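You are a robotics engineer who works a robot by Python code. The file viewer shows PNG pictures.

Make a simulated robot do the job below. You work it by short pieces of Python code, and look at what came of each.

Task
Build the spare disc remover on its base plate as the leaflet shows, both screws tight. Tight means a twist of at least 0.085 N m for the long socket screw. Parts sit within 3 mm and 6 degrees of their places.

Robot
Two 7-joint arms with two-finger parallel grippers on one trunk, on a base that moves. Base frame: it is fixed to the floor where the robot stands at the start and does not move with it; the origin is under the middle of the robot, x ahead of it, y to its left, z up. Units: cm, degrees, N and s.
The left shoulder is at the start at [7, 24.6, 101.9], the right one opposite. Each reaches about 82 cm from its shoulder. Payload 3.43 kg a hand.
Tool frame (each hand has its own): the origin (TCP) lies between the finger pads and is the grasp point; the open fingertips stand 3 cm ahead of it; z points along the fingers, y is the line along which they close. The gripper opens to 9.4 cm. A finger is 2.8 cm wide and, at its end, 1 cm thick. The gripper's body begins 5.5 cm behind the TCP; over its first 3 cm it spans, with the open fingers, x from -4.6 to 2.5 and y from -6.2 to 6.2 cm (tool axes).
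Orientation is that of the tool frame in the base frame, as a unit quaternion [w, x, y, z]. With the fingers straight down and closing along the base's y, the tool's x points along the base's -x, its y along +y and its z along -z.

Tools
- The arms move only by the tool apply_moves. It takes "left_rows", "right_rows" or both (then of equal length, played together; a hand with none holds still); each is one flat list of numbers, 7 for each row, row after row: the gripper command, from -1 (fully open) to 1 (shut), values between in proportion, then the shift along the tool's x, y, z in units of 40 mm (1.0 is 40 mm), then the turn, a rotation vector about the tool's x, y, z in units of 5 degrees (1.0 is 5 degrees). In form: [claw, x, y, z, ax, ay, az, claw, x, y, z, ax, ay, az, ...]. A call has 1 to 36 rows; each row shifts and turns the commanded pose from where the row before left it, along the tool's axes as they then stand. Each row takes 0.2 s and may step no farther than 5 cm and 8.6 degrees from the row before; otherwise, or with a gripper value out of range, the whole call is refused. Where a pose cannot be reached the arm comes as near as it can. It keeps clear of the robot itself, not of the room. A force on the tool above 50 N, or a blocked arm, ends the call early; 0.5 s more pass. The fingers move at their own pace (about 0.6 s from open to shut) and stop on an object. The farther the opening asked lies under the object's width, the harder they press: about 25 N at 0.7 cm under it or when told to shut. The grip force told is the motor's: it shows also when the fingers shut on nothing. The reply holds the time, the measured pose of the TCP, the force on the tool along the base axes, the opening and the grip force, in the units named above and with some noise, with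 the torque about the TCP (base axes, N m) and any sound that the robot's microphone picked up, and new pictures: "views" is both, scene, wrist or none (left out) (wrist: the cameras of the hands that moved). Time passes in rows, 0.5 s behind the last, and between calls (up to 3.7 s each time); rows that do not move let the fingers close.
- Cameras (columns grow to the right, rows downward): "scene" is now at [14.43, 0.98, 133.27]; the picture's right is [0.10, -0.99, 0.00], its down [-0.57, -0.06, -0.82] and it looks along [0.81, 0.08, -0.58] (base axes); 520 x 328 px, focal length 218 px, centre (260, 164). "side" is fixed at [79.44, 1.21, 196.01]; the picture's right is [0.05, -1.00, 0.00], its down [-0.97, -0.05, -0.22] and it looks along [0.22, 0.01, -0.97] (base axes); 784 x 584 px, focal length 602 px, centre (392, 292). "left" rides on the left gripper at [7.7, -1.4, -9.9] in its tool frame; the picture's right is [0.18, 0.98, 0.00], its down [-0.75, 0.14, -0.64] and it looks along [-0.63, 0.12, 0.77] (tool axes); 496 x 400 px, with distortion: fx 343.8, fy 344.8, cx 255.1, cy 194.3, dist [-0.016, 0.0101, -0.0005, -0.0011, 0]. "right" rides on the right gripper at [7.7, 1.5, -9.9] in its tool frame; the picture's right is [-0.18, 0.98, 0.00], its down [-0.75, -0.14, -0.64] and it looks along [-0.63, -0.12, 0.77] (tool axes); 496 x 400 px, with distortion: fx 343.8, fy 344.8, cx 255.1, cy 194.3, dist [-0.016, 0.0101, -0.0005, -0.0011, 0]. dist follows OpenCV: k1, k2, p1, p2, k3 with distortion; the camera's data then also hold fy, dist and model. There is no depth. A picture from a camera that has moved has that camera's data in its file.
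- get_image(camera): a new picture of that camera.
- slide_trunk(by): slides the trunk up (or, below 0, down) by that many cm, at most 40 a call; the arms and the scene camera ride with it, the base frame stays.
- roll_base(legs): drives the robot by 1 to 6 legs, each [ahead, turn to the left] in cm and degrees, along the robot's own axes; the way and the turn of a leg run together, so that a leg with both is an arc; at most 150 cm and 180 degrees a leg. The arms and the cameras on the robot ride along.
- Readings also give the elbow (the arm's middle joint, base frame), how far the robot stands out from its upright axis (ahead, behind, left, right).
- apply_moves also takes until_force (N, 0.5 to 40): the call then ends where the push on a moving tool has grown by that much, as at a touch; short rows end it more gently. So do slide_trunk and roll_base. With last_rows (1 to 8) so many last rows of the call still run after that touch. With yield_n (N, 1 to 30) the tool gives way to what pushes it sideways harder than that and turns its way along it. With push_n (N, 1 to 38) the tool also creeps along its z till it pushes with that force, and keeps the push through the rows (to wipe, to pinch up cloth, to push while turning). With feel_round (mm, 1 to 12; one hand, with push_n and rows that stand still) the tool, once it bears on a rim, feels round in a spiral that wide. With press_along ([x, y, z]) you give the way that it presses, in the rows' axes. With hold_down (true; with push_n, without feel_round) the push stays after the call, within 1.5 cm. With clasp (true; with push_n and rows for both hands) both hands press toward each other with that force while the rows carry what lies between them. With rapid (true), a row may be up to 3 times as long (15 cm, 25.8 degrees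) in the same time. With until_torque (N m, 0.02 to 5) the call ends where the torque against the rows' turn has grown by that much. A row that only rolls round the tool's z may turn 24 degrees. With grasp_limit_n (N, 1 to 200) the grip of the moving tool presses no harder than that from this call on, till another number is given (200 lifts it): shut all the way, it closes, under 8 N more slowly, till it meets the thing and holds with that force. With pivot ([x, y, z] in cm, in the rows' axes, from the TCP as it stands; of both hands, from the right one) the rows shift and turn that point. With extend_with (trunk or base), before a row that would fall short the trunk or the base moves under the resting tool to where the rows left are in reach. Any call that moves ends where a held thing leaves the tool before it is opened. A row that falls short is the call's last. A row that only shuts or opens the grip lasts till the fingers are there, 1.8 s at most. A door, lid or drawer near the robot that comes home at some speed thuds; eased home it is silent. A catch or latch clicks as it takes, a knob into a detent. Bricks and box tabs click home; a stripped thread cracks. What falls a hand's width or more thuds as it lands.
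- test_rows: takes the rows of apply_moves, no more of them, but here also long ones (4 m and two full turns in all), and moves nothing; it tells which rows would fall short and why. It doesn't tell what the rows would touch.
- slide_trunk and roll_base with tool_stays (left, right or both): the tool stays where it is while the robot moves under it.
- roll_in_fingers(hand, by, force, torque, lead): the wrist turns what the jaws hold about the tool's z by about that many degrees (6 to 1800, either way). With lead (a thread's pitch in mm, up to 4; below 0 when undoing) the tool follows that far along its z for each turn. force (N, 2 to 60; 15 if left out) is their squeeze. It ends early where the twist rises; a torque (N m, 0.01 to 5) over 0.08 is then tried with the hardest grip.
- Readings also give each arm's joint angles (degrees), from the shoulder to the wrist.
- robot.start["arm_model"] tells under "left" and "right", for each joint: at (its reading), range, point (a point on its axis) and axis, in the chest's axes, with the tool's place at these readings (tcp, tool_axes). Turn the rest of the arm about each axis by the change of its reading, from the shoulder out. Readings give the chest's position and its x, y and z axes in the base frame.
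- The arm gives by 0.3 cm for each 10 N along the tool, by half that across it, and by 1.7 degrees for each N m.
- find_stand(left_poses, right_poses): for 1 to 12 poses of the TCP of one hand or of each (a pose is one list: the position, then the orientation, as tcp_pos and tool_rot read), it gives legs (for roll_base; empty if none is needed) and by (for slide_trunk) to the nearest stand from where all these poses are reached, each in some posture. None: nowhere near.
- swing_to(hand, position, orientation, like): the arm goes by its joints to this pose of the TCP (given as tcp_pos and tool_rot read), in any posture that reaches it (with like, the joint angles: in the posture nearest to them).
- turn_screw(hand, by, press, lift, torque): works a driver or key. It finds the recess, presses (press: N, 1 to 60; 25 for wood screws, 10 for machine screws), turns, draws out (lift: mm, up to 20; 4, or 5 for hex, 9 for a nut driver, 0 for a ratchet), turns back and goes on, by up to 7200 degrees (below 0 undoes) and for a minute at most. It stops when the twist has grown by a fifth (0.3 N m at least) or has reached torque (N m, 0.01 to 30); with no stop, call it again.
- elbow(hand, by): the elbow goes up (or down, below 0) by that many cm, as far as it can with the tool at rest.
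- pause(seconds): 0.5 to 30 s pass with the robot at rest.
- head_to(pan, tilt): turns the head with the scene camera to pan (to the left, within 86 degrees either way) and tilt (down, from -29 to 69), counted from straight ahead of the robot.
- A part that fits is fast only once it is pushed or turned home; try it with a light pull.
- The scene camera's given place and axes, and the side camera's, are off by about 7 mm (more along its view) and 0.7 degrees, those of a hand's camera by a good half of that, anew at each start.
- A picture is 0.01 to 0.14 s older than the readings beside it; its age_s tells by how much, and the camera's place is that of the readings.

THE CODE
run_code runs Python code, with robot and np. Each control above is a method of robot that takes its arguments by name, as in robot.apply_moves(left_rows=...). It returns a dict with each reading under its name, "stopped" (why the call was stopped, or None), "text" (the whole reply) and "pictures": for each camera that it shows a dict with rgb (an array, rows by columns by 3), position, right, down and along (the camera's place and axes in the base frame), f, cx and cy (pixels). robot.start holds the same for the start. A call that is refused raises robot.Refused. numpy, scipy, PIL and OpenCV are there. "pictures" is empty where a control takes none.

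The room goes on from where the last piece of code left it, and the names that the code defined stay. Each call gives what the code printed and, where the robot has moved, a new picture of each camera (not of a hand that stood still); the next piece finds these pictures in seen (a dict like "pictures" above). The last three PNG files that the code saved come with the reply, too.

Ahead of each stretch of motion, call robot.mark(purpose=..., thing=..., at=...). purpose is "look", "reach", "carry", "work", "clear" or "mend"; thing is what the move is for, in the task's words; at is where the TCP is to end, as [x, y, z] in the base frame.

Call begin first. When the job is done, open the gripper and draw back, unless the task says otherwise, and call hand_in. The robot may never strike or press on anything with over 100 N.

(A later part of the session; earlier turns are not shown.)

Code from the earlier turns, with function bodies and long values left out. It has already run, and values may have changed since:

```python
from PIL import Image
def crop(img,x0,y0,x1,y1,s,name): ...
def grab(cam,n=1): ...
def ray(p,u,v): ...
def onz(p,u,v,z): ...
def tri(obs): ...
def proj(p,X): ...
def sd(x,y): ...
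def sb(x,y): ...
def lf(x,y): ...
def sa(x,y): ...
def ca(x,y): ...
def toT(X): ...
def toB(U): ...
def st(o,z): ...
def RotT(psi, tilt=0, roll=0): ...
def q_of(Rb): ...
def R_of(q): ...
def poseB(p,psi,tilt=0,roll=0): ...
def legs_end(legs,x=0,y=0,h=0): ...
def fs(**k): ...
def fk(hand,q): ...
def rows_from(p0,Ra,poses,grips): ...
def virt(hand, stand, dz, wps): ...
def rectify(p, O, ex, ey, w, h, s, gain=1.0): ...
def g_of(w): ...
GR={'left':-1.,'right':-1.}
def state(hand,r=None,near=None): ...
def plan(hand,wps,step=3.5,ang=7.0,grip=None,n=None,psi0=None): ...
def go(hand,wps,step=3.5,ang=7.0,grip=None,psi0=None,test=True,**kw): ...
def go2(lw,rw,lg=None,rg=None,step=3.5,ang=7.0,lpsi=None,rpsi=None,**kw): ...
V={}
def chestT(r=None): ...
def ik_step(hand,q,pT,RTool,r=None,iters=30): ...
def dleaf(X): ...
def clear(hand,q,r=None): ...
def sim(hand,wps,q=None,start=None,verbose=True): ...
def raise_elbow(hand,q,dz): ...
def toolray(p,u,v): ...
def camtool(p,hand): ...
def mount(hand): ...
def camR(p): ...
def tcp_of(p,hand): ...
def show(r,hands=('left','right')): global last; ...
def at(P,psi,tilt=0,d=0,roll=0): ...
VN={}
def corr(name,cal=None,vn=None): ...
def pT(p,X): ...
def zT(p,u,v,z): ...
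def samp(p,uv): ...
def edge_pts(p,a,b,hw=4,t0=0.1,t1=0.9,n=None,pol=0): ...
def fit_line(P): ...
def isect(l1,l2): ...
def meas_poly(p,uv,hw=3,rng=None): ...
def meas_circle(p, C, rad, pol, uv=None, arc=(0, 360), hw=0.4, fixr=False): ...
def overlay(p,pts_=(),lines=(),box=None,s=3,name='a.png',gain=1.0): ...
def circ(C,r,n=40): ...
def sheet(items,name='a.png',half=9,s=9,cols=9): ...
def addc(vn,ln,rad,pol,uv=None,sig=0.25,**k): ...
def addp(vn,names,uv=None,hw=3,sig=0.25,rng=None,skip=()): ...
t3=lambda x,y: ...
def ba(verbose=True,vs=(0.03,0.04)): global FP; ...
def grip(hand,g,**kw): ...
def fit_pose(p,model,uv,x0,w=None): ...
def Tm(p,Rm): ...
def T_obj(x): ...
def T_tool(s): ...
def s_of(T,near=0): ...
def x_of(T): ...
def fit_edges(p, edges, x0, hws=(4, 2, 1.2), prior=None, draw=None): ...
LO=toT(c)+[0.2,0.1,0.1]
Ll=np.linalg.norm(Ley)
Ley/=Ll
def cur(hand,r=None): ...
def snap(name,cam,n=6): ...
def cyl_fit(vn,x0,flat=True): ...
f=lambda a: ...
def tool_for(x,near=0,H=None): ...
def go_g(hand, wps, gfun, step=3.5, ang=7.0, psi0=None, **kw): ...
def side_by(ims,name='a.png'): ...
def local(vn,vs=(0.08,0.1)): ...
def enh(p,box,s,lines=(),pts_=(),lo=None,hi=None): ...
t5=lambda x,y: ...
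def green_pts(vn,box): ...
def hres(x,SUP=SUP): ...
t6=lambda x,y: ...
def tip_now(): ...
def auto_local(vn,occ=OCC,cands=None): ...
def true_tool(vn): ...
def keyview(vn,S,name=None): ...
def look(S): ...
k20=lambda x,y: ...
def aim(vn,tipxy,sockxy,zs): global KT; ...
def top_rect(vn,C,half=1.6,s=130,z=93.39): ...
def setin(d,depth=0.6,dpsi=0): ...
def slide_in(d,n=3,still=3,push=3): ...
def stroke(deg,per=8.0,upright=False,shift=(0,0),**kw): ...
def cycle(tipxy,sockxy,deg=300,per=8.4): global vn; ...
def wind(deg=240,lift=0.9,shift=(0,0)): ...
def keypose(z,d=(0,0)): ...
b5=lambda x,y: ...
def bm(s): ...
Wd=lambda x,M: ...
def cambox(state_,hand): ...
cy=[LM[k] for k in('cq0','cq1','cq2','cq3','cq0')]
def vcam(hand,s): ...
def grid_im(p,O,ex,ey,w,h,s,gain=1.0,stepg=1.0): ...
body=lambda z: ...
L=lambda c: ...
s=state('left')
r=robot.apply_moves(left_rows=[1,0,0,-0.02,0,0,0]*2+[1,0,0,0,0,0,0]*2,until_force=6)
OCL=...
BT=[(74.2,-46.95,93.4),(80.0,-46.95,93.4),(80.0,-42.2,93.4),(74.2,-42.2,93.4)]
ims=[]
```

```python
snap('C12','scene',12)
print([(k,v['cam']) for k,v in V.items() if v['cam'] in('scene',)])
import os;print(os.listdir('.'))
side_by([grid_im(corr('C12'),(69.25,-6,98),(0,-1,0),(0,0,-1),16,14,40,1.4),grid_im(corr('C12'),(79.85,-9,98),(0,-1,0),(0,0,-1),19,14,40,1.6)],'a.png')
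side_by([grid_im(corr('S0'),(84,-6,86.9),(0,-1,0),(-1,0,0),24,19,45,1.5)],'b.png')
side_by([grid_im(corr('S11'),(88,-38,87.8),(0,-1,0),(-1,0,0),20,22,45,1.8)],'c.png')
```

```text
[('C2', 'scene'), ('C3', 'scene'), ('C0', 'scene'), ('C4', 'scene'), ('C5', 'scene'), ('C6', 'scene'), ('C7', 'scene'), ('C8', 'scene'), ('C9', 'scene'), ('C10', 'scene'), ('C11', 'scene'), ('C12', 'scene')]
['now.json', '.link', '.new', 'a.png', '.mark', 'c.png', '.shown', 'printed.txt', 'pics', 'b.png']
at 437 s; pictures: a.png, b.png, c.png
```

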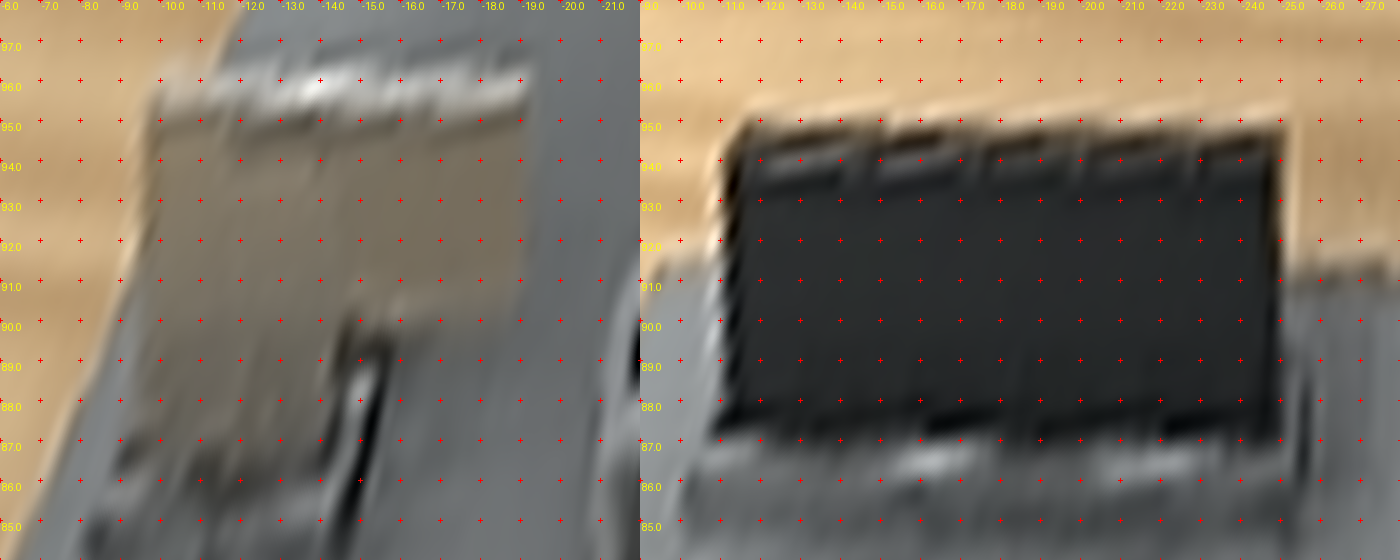

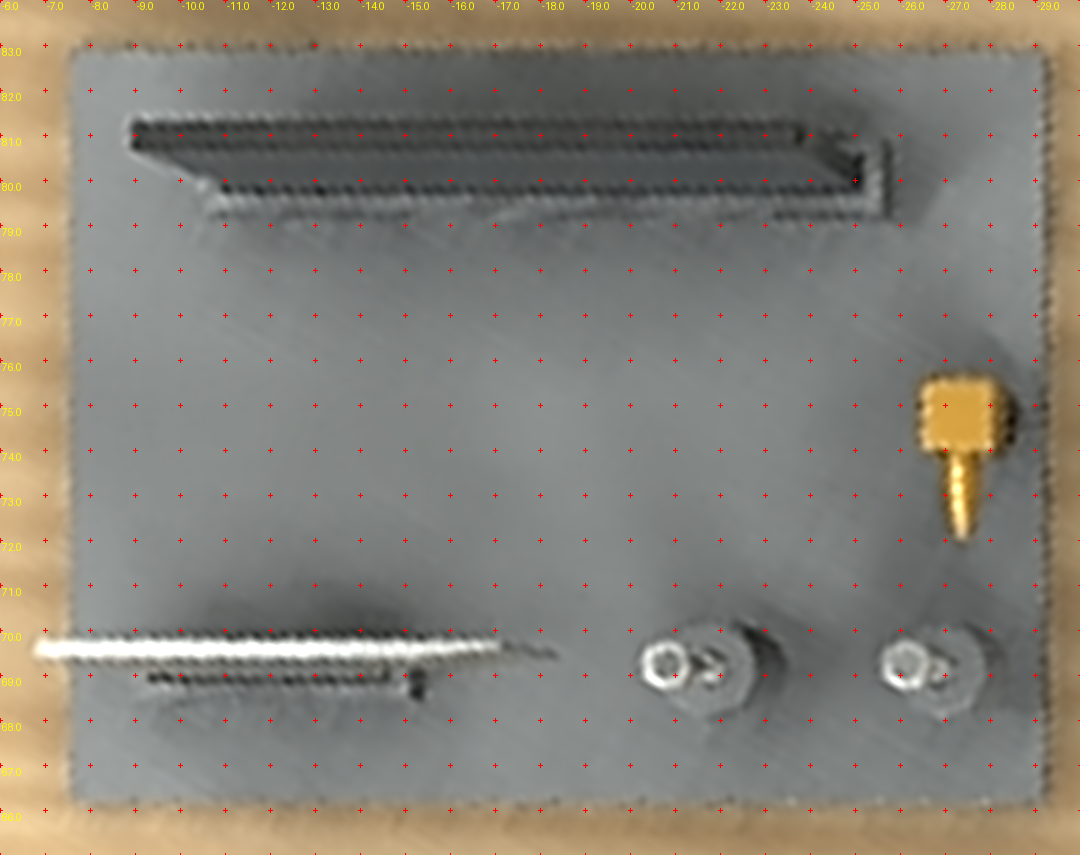

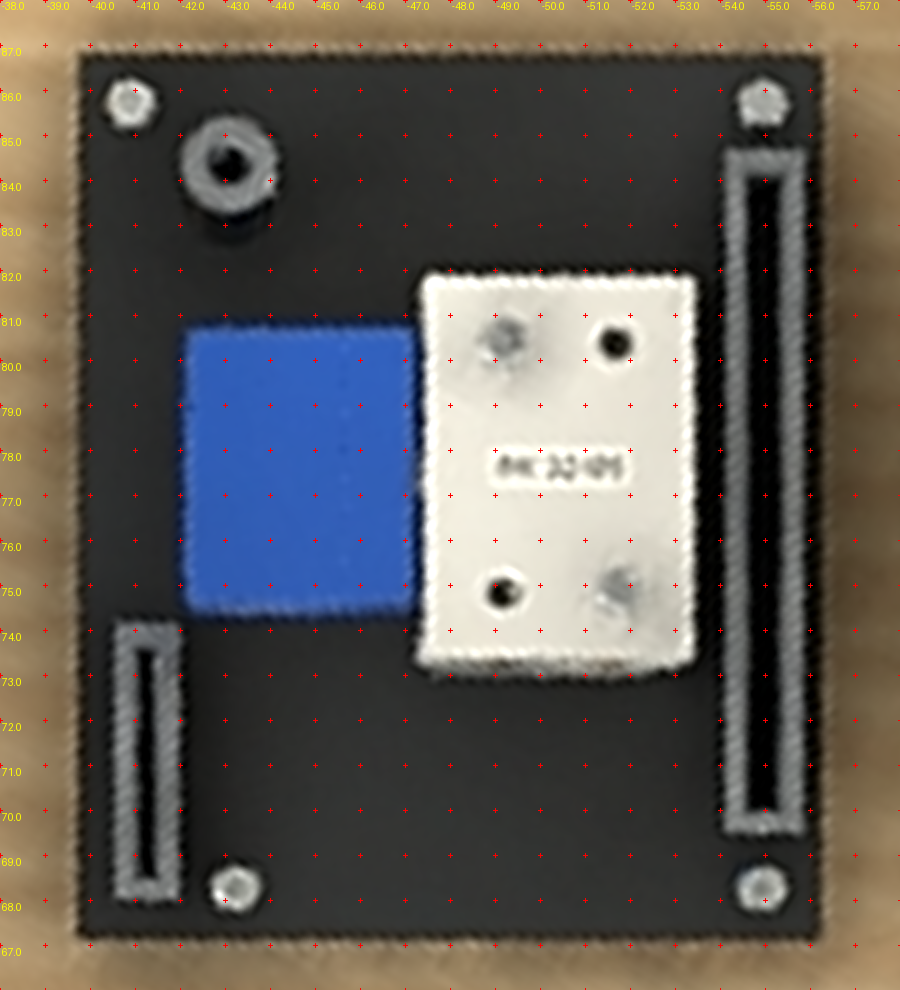

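```python
SS=np.array([(68.05,-40.55,87.8),(74.15,-40.55,87.8),(74.15,-41.95,87.8),(68.05,-41.95,87.8)])
LS=np.array([(69.5,-54.15,87.8),(84.6,-54.15,87.8),(84.6,-55.85,87.8),(69.5,-55.85,87.8)])
def inview(p,X):
    q=pT(p,X);d=(toB(X)-p['position'])@p['along'];return ((q[:,0]>3)&(q[:,0]<492)&(q[:,1]>3)&(q[:,1]<270)&(d>0)).astype(int)
for k,v in V.items():
    if v['cam'] in('left','right'):
        p=corr(k);a=inview(p,SS);b=inview(p,LS);c=inview(p,np.array([LO+[0,-21,0]+Ley*12]))
        print(k,np.round(toT(p['position'])),a,b,c,'loc' if k in VN else '')
```

```text
L0 [ 52.  -6. 113.] [1 0 0 1] [0 0 0 0] [0] loc
L1 [ 77. -55. 131.] [0 0 0 0] [0 0 0 0] [0] loc
L2 [ 75.  -9. 131.] [0 0 0 0] [0 0 0 0] [0] loc
R1 [ 35. -67. 142.] [0 0 0 0] [0 0 0 0] [1] 
R2 [ 59. -49. 142.] [0 1 1 0] [1 1 1 1] [1] loc
R3 [ 68. -49. 142.] [0 0 0 0] [0 1 1 0] [0] loc
R4 [ 67. -47. 113.] [0 1 1 0] [0 1 1 0] [0] loc
R5 [ 97. -55. 104.] [0 0 0 0] [0 0 0 0] [0] loc
R6 [ 97. -56.  97.] [0 0 0 0] [0 0 0 0] [0] loc
R7 [ 97. -56.  97.] [0 0 0 0] [0 0 0 0] [0] 
R8 [ 67. -48. 106.] [0 0 0 0] [0 1 1 0] [0] loc
R9 [ 67. -48.  98.] [0 0 1 0] [0 1 1 0] [0] loc
R10 [ 88. -74. 115.] [0 0 0 0] [0 0 0 0] [0] loc
L4 [ 90. -18. 106.] [0 0 0 0] [0 0 0 0] [0] loc
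L5 [ 89. -18.  99.] [0 0 0 0] [0 0 0 0] [0] loc
L6 [ 89. -18.  99.] [0 0 0 0] [0 0 0 0] [0] 
L7 [ 76. -42. 112.] [0 0 0 0] [1 1 1 1] [0] loc
L8 [ 75. -43. 106.] [0 0 0 0] [1 1 1 1] [0] loc
L9 [ 75. -43. 104.] [0 0 0 0] [1 1 1 1] [0] 
L10 [ 75. -42. 104.] [0 0 0 0] [1 1 1 1] [0] loc
L11 [ 68. -19. 109.] [1 1 1 1] [0 0 0 0] [0] loc
L12 [ 68. -20. 106.] [1 1 0 1] [0 0 0 0] [0] 
L13 [ 68. -20. 106.] [1 1 0 1] [0 0 0 0] [0] 
L14 [ 73. -44. 115.] [0 0 0 0] [1 1 1 1] [0] loc
L15 [ 73. -43. 106.] [0 0 0 0] [1 1 1 1] [0] 
L16 [ 73. -44. 106.] [0 0 0 0] [1 1 1 1] [0] 
L17 [ 67. -15. 109.] [1 1 1 1] [0 0 0 0] [0] 
L18 [ 67. -14. 105.] [0 0 0 0] [0 0 0 0] [0] 
L19 [ 78. -41. 115.] [0 0 0 0] [1 1 1 1] [0] loc
L20 [ 78. -41. 106.] [0 0 0 0] [1 1 1 1] [0] 
L21 [ 78. -41. 106.] [0 0 0 0] [1 1 1 1] [0] loc
L22 [ 67. -25. 109.] [0 0 0 0] [0 0 0 0] [0] loc
R11 [ 88. -74. 115.] [0 0 0 0] [0 0 0 0] [0] loc
R12 [ 89. -75. 108.] [0 0 0 0] [0 0 0 0] [0] 
R13 [ 89. -75. 107.] [0 0 0 0] [0 0 0 0] [0] 
R14 [ 72. -51. 118.] [0 0 0 0] [0 1 1 0] [0] loc
R15 [ 72. -51. 116.] [0 0 0 0] [0 1 1 0] [0] loc
R16 [ 73. -45. 116.] [0 0 0 0] [0 1 1 0] [0] loc
R17 [ 73. -44. 116.] [0 0 0 0] [0 1 1 0] [0] loc
R18 [ 87. -52. 115.] [1 1 1 1] [1 0 0 1] [0] loc
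R19 [ 79. -41. 115.] [0 0 0 0] [1 1 1 1] [0] 
R20 [ 87. -52. 116.] [1 1 1 1] [1 0 0 1] [0] loc
R21 [ 87. -52. 115.] [1 1 1 1] [1 0 0 1] [0] loc
R22 [ 79. -41. 115.] [0 0 0 0] [1 1 1 1] [0] loc
R23 [ 87. -52. 116.] [1 1 1 1] [1 0 0 1] [0] loc
R24 [ 87. -52. 115.] [1 1 1 1] [1 0 0 1] [0] loc
R25 [ 87. -52. 115.] [1 1 1 1] [1 0 0 1] [0] loc
R26 [ 79. -41. 115.] [0 0 0 0] [1 1 1 1] [0] loc
R27 [ 87. -52. 116.] [1 1 1 1] [1 0 0 1] [0] loc
R28 [ 87. -52. 115.] [1 1 1 1] [1 0 0 1] [0] loc
R29 [ 72. -46. 115.] [0 0 0 0] [0 1 1 0] [0] loc
R30 [ 72. -45. 115.] [0 0 0 0] [0 1 1 0] [0] loc
R31 [ 82. -53. 116.] [1 1 1 1] [1 0 0 1] [0] loc
R32 [ 82. -53. 116.] [1 1 1 1] [1 0 0 1] [0] loc
R33 [ 80. -45. 115.] [0 0 0 0] [1 0 0 1] [0] loc
R34 [ 82. -53. 116.] [1 1 1 1] [1 0 0 1] [0] loc
R35 [ 82. -53. 115.] [1 1 1 1] [1 0 0 1] [0] loc
R36 [ 80. -45. 115.] [0 0 0 0] [1 0 0 1] [0] loc
R37 [ 82. -53. 116.] [1 1 1 1] [1 0 0 1] [0] loc
R38 [ 82. -53. 115.] [1 1 1 1] [1 0 0 1] [0] loc
R39 [ 80. -45. 115.] [0 0 0 0] [1 0 0 1] [0] loc
R40 [ 83. -53. 116.] [1 1 1 1] [1 0 0 1] [0] loc
R41 [ 83. -53. 115.] [1 1 1 1] [1 0 0 1] [0] loc
R42 [ 80. -45. 115.] [0 0 0 1] [1 0 0 1] [0] loc
R43 [ 83. -53. 116.] [1 1 1 1] [1 0 0 1] [0] loc
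R44 [ 82. -53. 115.] [1 1 1 1] [1 0 0 1] [0] 
R45 [ 67. -54. 115.] [1 1 1 0] [0 1 1 0] [0] loc
R46 [ 80. -45. 115.] [0 0 0 0] [1 0 0 1] [0] loc
R47 [ 69. -57. 116.] [1 1 1 1] [0 1 1 0] [0] loc
R48 [ 69. -57. 115.] [1 1 1 1] [0 1 1 0] [0] loc
R49 [ 78. -44. 115.] [0 0 0 0] [1 1 1 1] [0] loc
R50 [ 76. -59. 116.] [1 1 1 1] [1 0 0 0] [0] loc
R51 [ 76. -59. 115.] [1 1 1 1] [1 0 0 0] [0] loc
R52 [ 70. -44. 115.] [0 0 0 0] [1 1 1 1] [0] loc
R53 [ 77. -60. 115.] [1 1 1 1] [1 0 0 0] [0] loc
R54 [ 77. -59. 115.] [1 1 1 1] [1 0 0 0] [0] loc
R55 [ 75. -60. 115.] [1 1 1 1] [1 0 0 0] [0] loc
R56 [ 88. -76. 114.] [0 0 0 0] [0 0 0 0] [0] loc
R57 [ 89. -76. 113.] [0 0 0 0] [0 0 0 0] [0] loc
R58 [ 89. -76. 108.] [0 0 0 0] [0 0 0 0] [0] loc
R59 [ 98. -49. 100.] [0 0 0 0] [0 0 0 0] [0] 
R60 [100. -50.  96.] [0 0 0 0] [0 0 0 0] [0] 
R61 [ 75. -56. 105.] [1 1 1 1] [0 0 0 0] [0] 
R62 [ 76. -56. 101.] [1 1 1 1] [0 0 0 0] [0] 
R63 [ 76. -56. 101.] [1 1 1 1] [0 0 0 0] [0] 
R64 [ 75. -56. 101.] [1 1 1 1] [0 0 0 0] [0] 
R65 [ 75. -55. 104.] [1 1 1 1] [0 0 0 0] [0] 
R66 [100. -74. 105.] [1 1 1 1] [1 1 1 1] [0] 
L23 [ 67. -25. 109.] [0 0 0 0] [0 0 0 0] [0] 
L24 [ 67. -29. 103.] [0 0 0 0] [0 0 0 0] [0] 
L25 [ 67. -29. 100.] [0 0 0 0] [0 0 0 0] [0] 
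L26 [ 67. -29. 100.] [0 0 0 0] [0 0 0 0] [0] 
L27 [ 82. -35. 107.] [0 0 1 0] [1 1 1 1] [0] loc
R67 [100. -74. 105.] [1 1 1 1] [1 1 1 1] [0] 
L28 [ 82. -35. 106.] [0 1 1 0] [1 1 1 1] [0] loc
R68 [100. -74. 105.] [1 1 1 1] [1 1 1 1] [0] 
L29 [ 82. -35. 105.] [0 1 1 0] [1 1 1 1] [0] 
R69 [100. -73. 105.] [1 1 1 1] [1 1 1 1] [0] 
L30 [ 82. -35. 105.] [0 1 1 0] [1 1 1 1] [0] loc
R70 [100. -73. 105.] [1 1 1 1] [1 1 1 1] [0] 
L31 [ 82. -35. 105.] [0 1 1 0] [1 1 1 1] [0]
at 437 s; pictures: none, as the robot has not moved
```

```python
side_by([grid_im(corr(n),(75,-40,87.8),(0,-1,0),(-1,0,0),2.6,8,90,1.5) for n in('R47','R48','R51','R54','L11','L30')],'a.png')
side_by([grid_im(corr(n),(85,-53.5,87.8),(0,-1,0),(-1,0,0),3,16,65,1.5) for n in('R4','R8','L7','R22','R45','R48','R66')],'b.png')
print(LO,Ley,Ll)
Image.fromarray(rectify(corr('R1'),LO+Ley*Ll,(0,-1,0),-Ley,42,Ll,36,1.1)).save('c.png')
```

```text
[ 76.355 -59.45  111.84 ] [-0.505  0.    -0.863] 30.625551219001814
at 437 s; pictures: a.png, b.png, c.png
```

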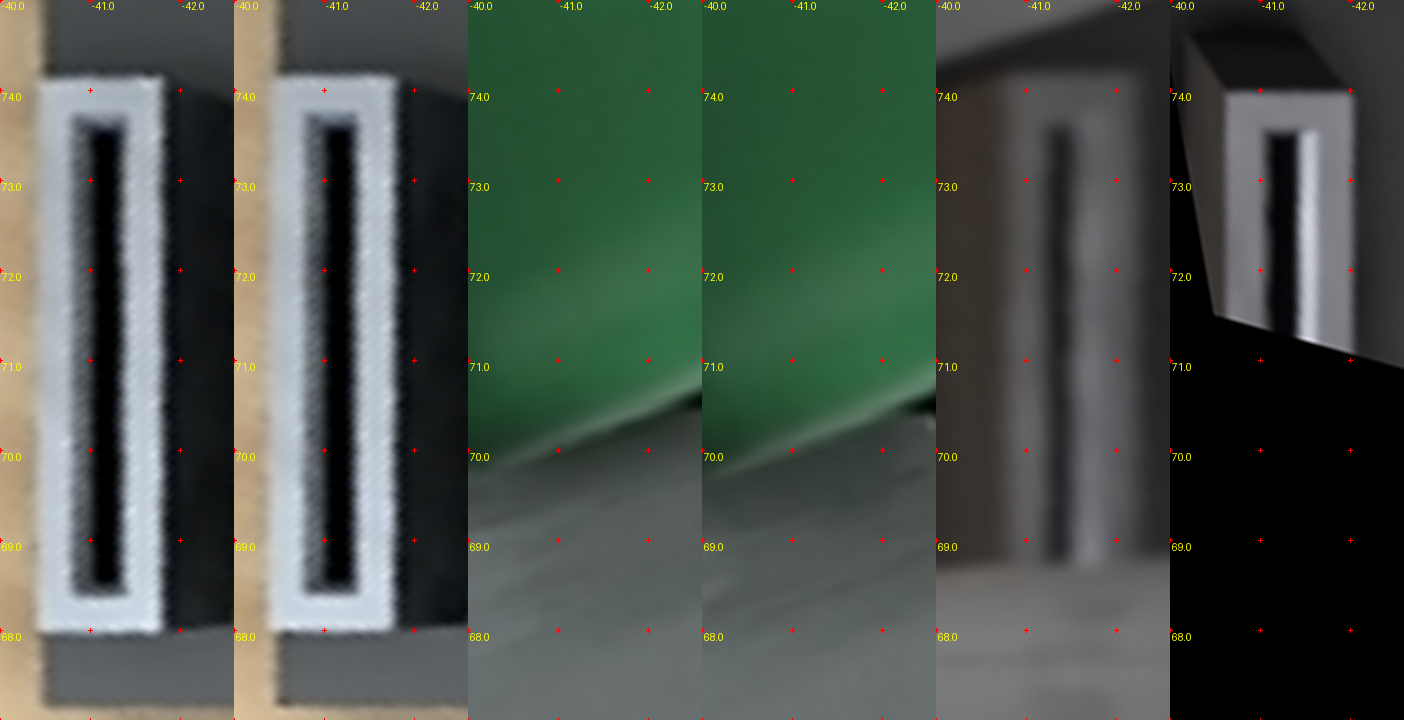

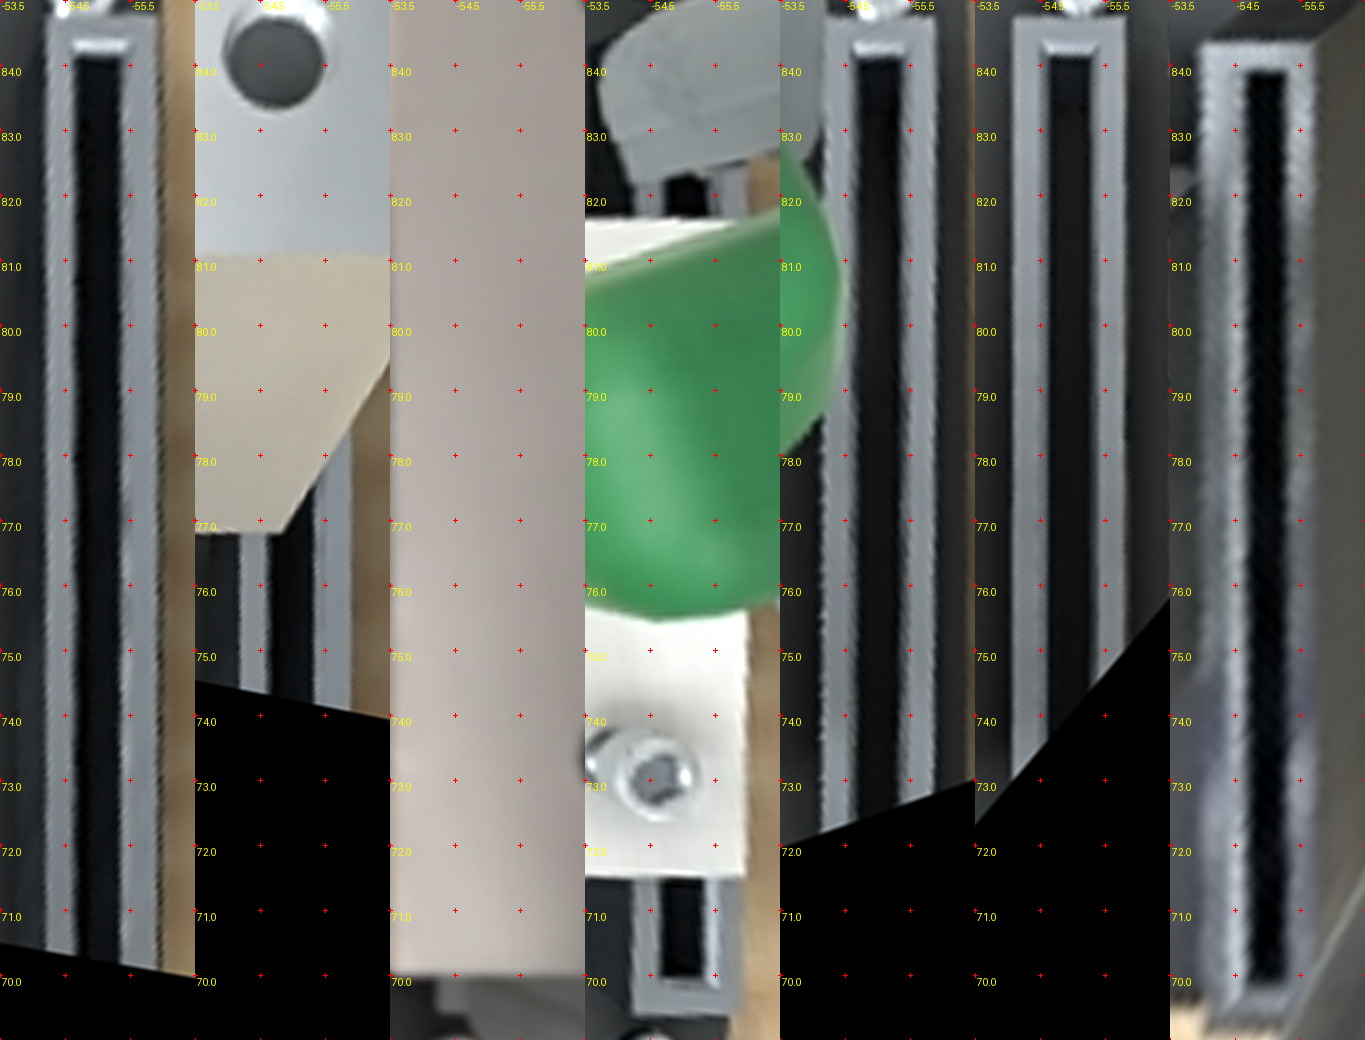

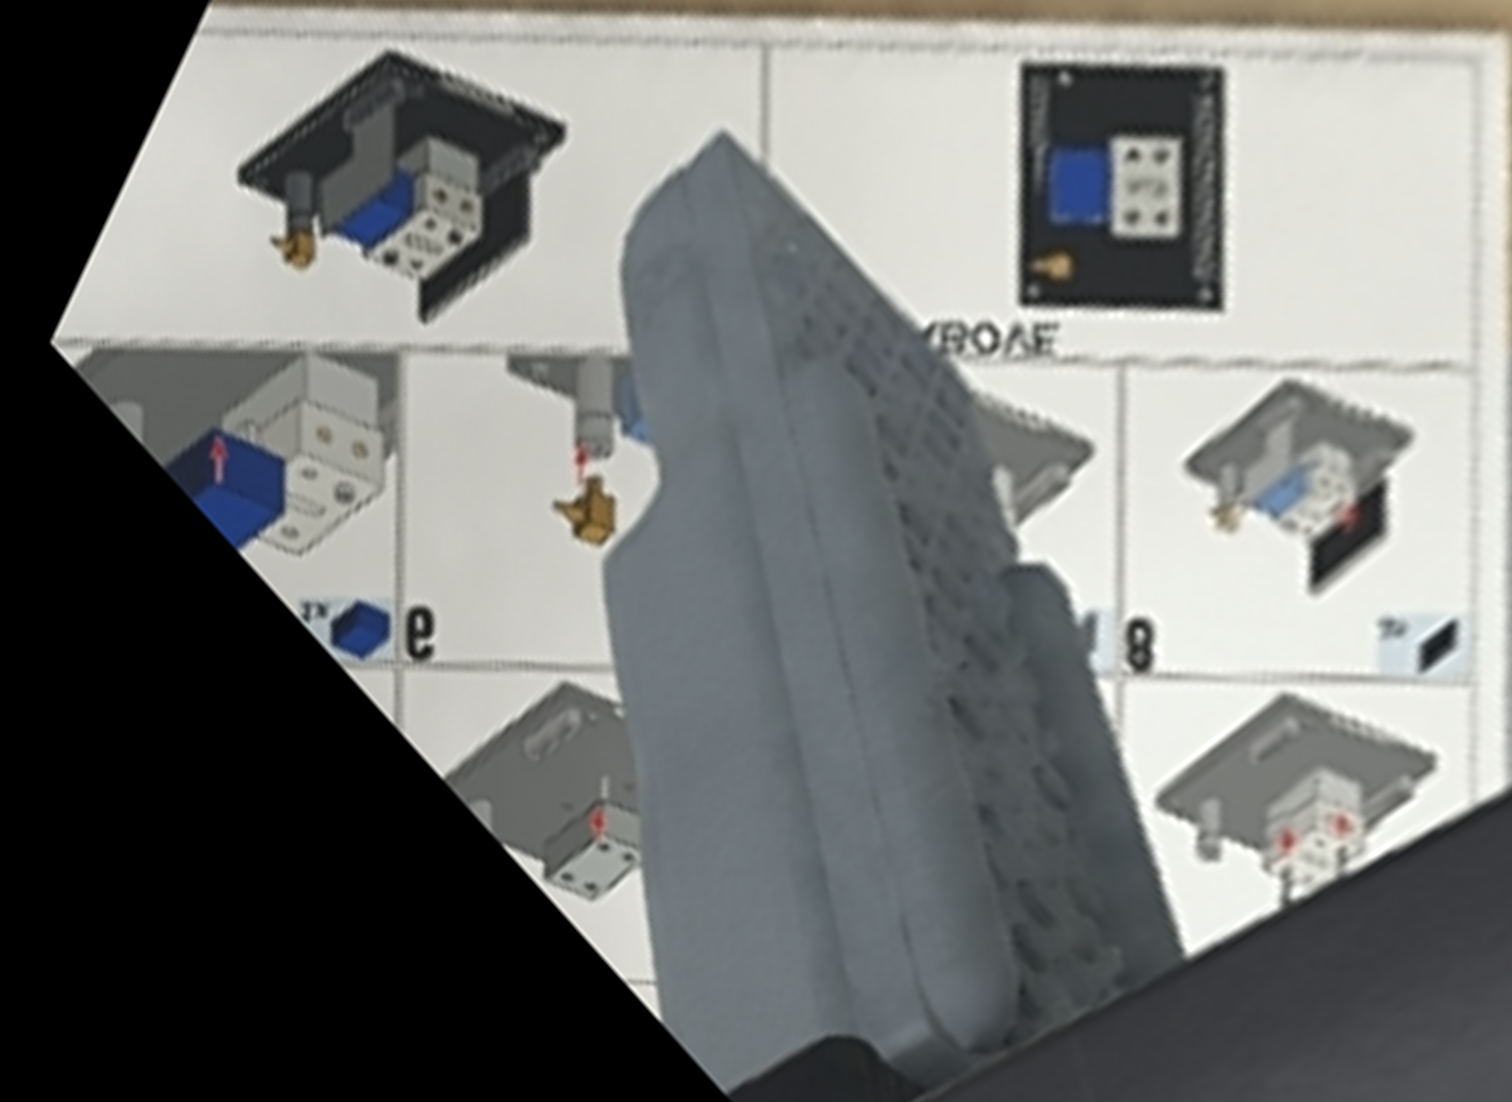

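```python
SC=np.array([71.055,-41.245,88.0]);LC=np.array([77.06,-55.0,88.0])
print(robot.start['arm_model']['left']['range'])
s=state('left')
wps=[(s[0],s[1],98.6,-90),(79,-33,100.5,-90),(70.5,-15,100.3,-90),(69.4,-12.1,99.3,-90)]
q=sim('left',wps+[(69.4,-12.1,95.3,-90)])
for W_ in (wps,wps+[(69.4,-12.1,95.3,-90)]):
    print(robot.test_rows(left_rows=plan('left',W_))['text'][:500])
side_by([grid_im(corr('S0'),(71,-8,95.3),(0,-1,0),(-1,0,0),13,3,100,1.2)],'a.png')
side_by([grid_im(corr('L23'),(71,-8,95.3),(0,-1,0),(-1,0,0),13,3,100,1.2)],'b.png')
side_by([grid_im(corr('L0'),(69.25,-7,98),(0,-1,0),(0,0,-1),15,14,50,1.4),grid_im(corr('L17'),(71,-15,95.3),(0,-1,0),(-1,0,0),6,3,100,1.2)],'c.png')
```

```text
[[-66.0, 170.0], [-23.0, 147.0], [-147.0, 147.0], [2.0, 144.0], [-164.0, 164.0], [-164.0, 164.0], [-172.0, 172.0]]
(np.float64(83.70573109780807), np.float64(-43.02175672922726), 98.6, -90) q [112.  -7.  61.  78. -37. -79.   4.] elbow [ 71.4 -14.1 129.4] {'upper': 42.9, 'fore': 14.1, 'body': 12.0, 'cam': 23.7} min 12.0 err 0.0000
(79, -33, 100.5, -90) q [122.  13.  59. 106. -43. -73.   7.] elbow [ 69.6  -4.3 134.1] {'upper': 52.5, 'fore': 22.9, 'body': 21.9, 'cam': 33.0} min 13.6 err 0.0000
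(70.5, -15, 100.3, -90) q [139.  51.  41. 141. -56. -75.   4.] elbow [ 58.8  13.2 133.4] {'upper': 54.1, 'fore': 40.6, 'body': 39.8, 'cam': 51.3} min 23.6 err 0.0000
(69.4, -12.1, 99.3, -90) q [142.  60.  34. 144. -60. -79.   2.] elbow [ 56.   15.9 131.2] {'upper': 54.1, 'fore': 43.5, 'body': 42.7, 'cam': 54.2} min 41.3 err 0.0000
(69.4, -12.1, 95.3, -90) q [134.  57.  33. 143. -70. -73.   3.] elbow [ 58.1  15.3 130.1] {'upper': 54.1, 'fore': 43.1, 'body': 42.7, 'cam': 54.0} min 42.7 err 0.0000
every row is in reach
every row is in reach
at 437 s; pictures: scene, side, a.png, b.png, c.png
```

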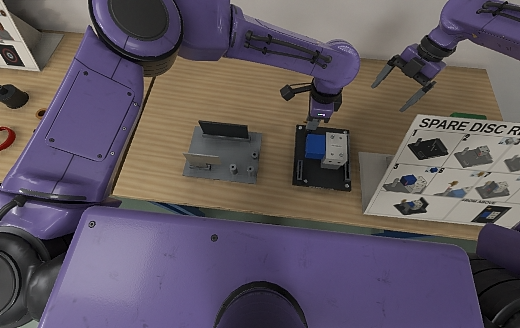

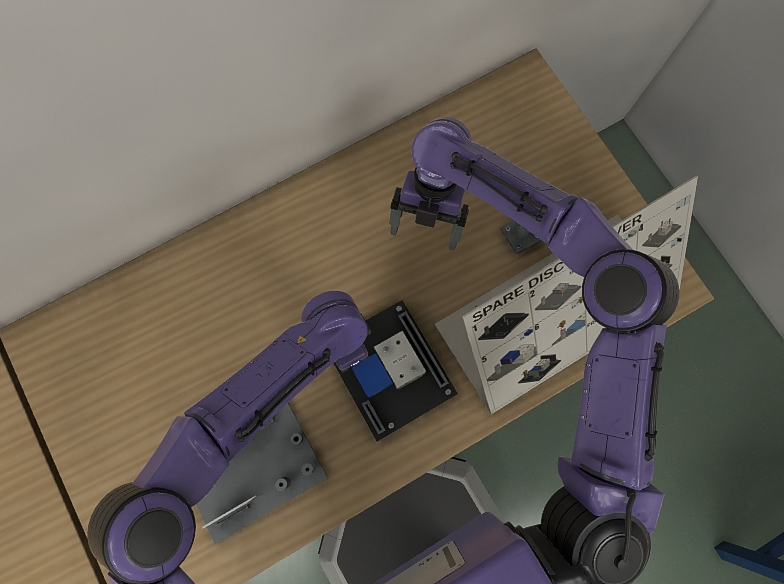

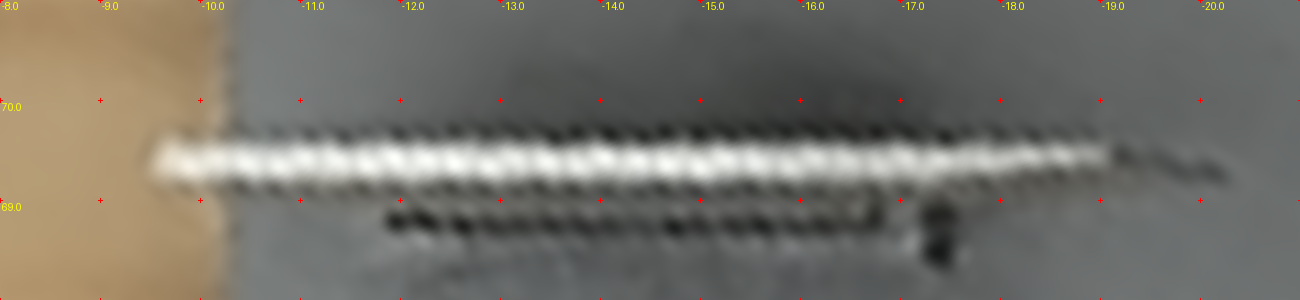

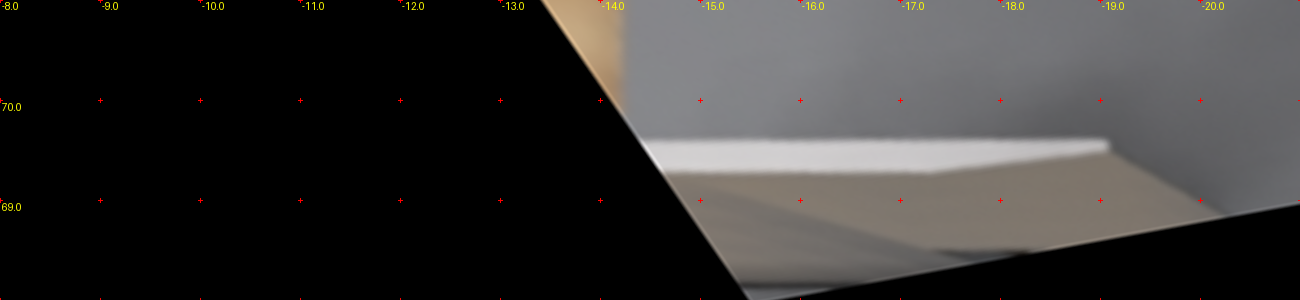

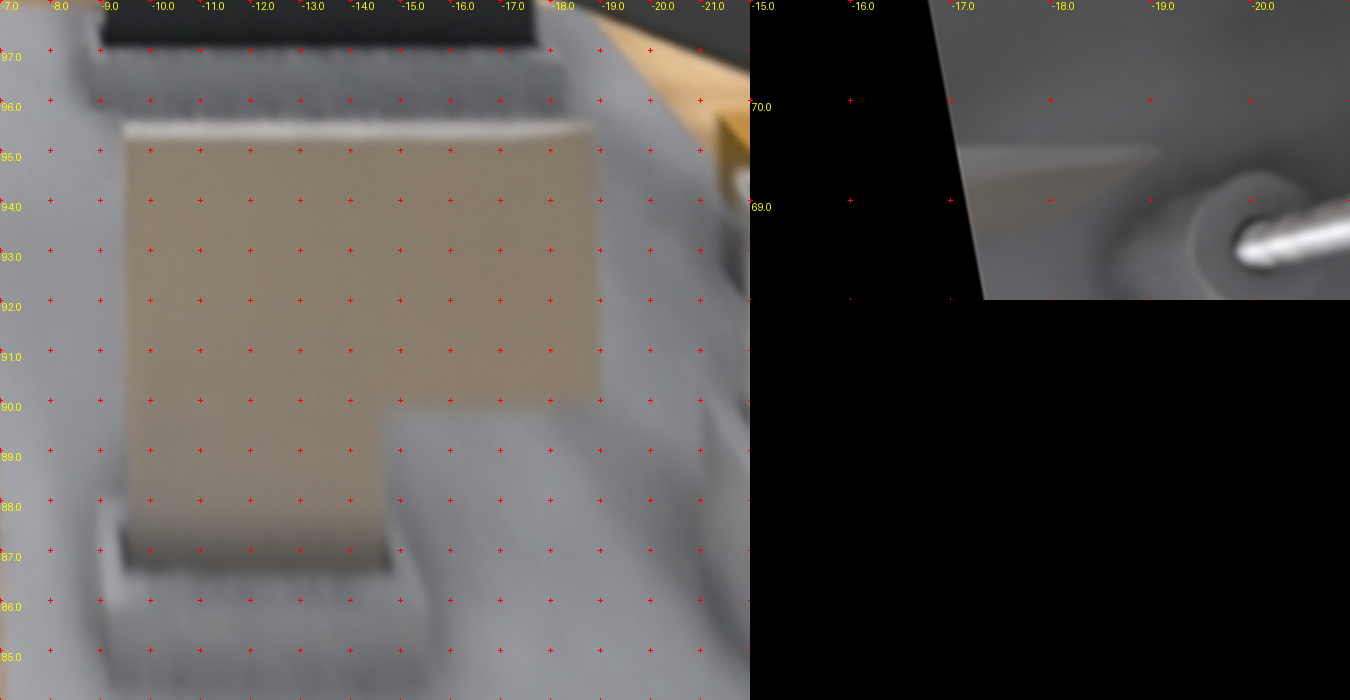

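```python
s=state('left')
robot.mark(purpose='clear',thing='brass nozzle',at=list(toB([s[0],s[1],98.3])))
r=robot.apply_moves(left_rows=[g_of(3.0),0,0,0.03,0,0,0, g_of(3.0),0,0,0,0,0,0]);GR['left']=g_of(3.0);show(r,('left',))
robot.mark(purpose='reach',thing='grey L-shaped plate',at=list(toB([69.2,-12.1,95.3])))
r=go('left',[(s[0],s[1],98.3,-90),(79.5,-35,100.3,-90),(70.8,-16,100.0,-90),(69.25,-12.1,99.0,-90)],step=3.5,psi0=-90)
snap('L32','left',10);snap('R71','right',8);snap('S12','side',8)
overlay(V['L32'],s=2.5,name='a.png',gain=1.3)
```

```text
t 437.2 stopped: None chest z 120.15
  left cam-pose [ 83.698 -43.07   95.582 -90.135  -0.062   0.014] read [ 83.755 -43.088  95.6  ] F [-0.275 -0.418  1.2  ] M [0.005 0.008 0.   ] w 2.98 g 0.1
     q [108.8, -8.1, 59.4, 76.5, -40.0, -76.1, 3.4] elbow [ 71.452 -14.535 127.7  ] {'upper': 41.8, 'fore': 13.2, 'body': 12.2, 'cam': 23.9}
  extra {"left joints allow a turn about the tool's z of": [200.0, -100.0]}
t 440.3 stopped: None chest z 120.16
  left cam-pose [ 69.318 -12.246  99.104 -89.637  -0.171  -0.126] read [ 69.276 -12.292  99.14 ] F [0.162 0.611 0.1  ] M [-0.036 -0.036 -0.01 ] w 2.98 g 0.1
     q [140.8, 59.4, 34.9, 144.1, -60.0, -78.7, 3.2] elbow [ 56.266  16.043 131.2  ] {'upper': 54.1, 'fore': 43.3, 'body': 42.6, 'cam': 54.1}
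  extra {"left joints allow a turn about the tool's z of": [0.0, 0.0]}
at 440 s; pictures: scene, left, side, a.png
```

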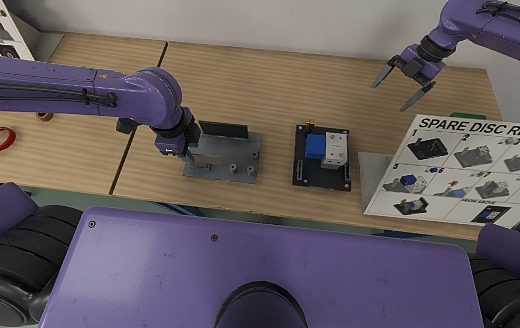

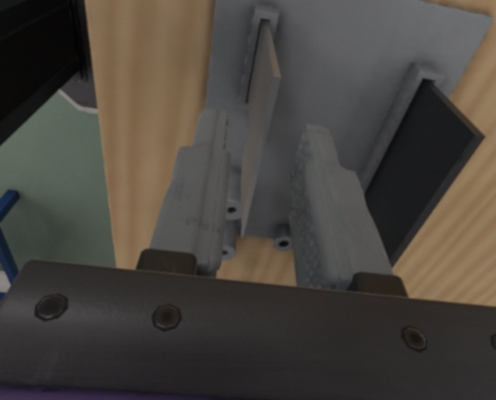

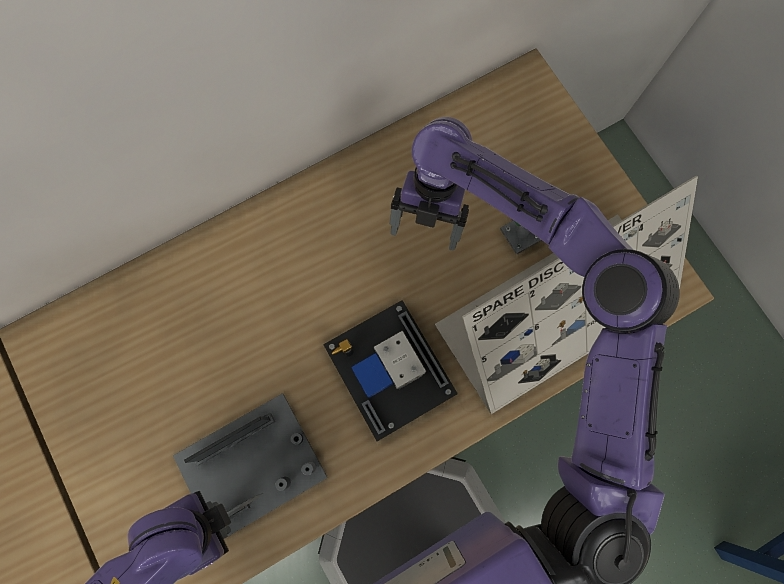

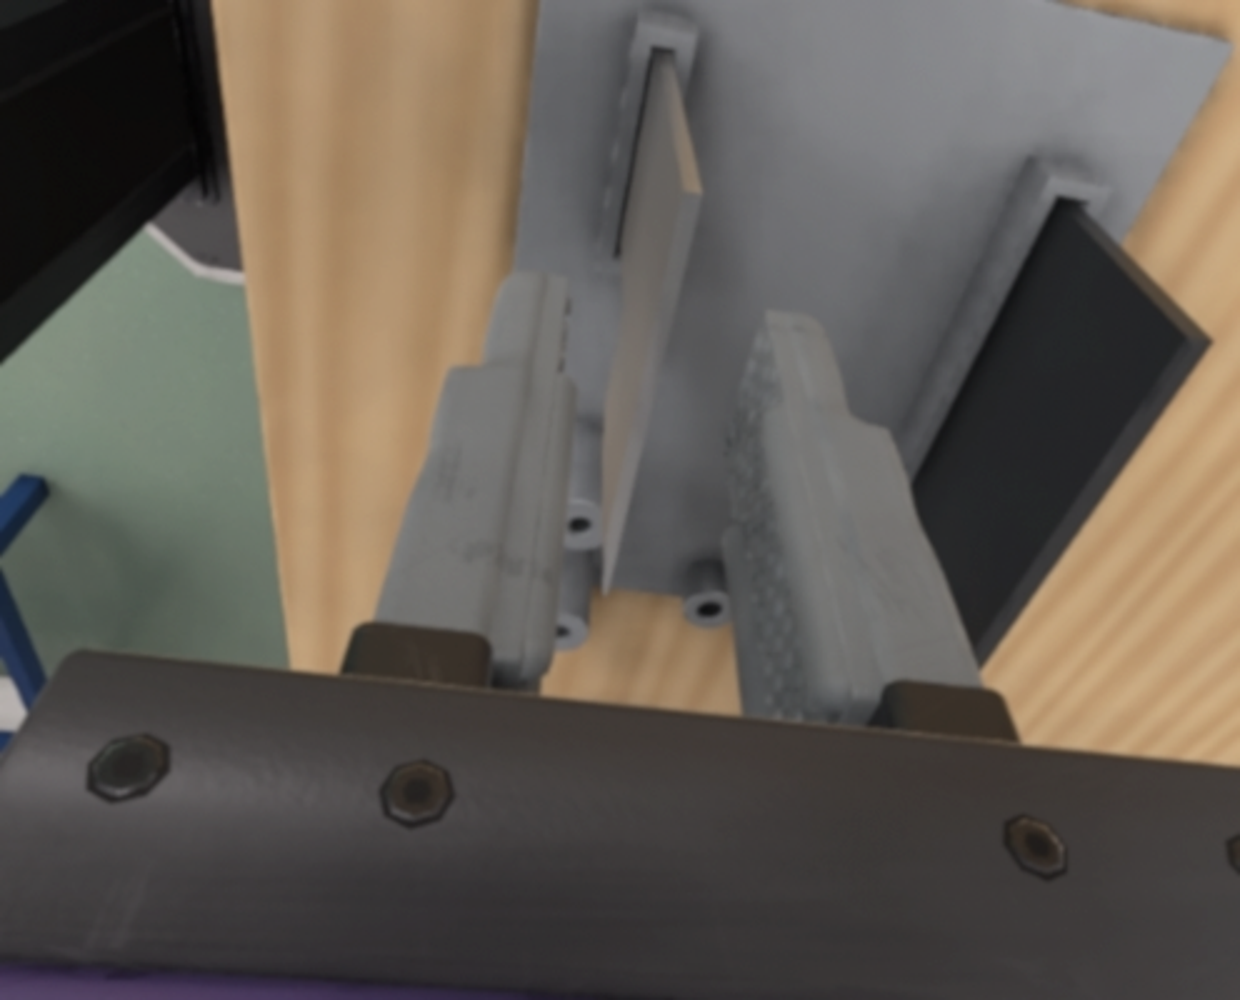

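```python
p=corr('L32')
side_by([grid_im(p,(67.5,-8,86.7),(1,0,0),(0,-1,0),3.5,9,90,1.5),grid_im(p,(68,-8,95.3),(1,0,0),(0,-1,0),3,12,80,1.5),grid_im(p,(78.5,-9,86.7),(1,0,0),(0,-1,0),3.5,9,90,1.5),grid_im(p,(78.5,-9,93.8),(1,0,0),(0,-1,0),3.5,12,80,1.5)],'a.png')
side_by([enh(p,(225,0,305,110),9),enh(p,(395,50,496,160),7)],'b.png')
```

```text
at 440 s; pictures: a.png, b.png
```

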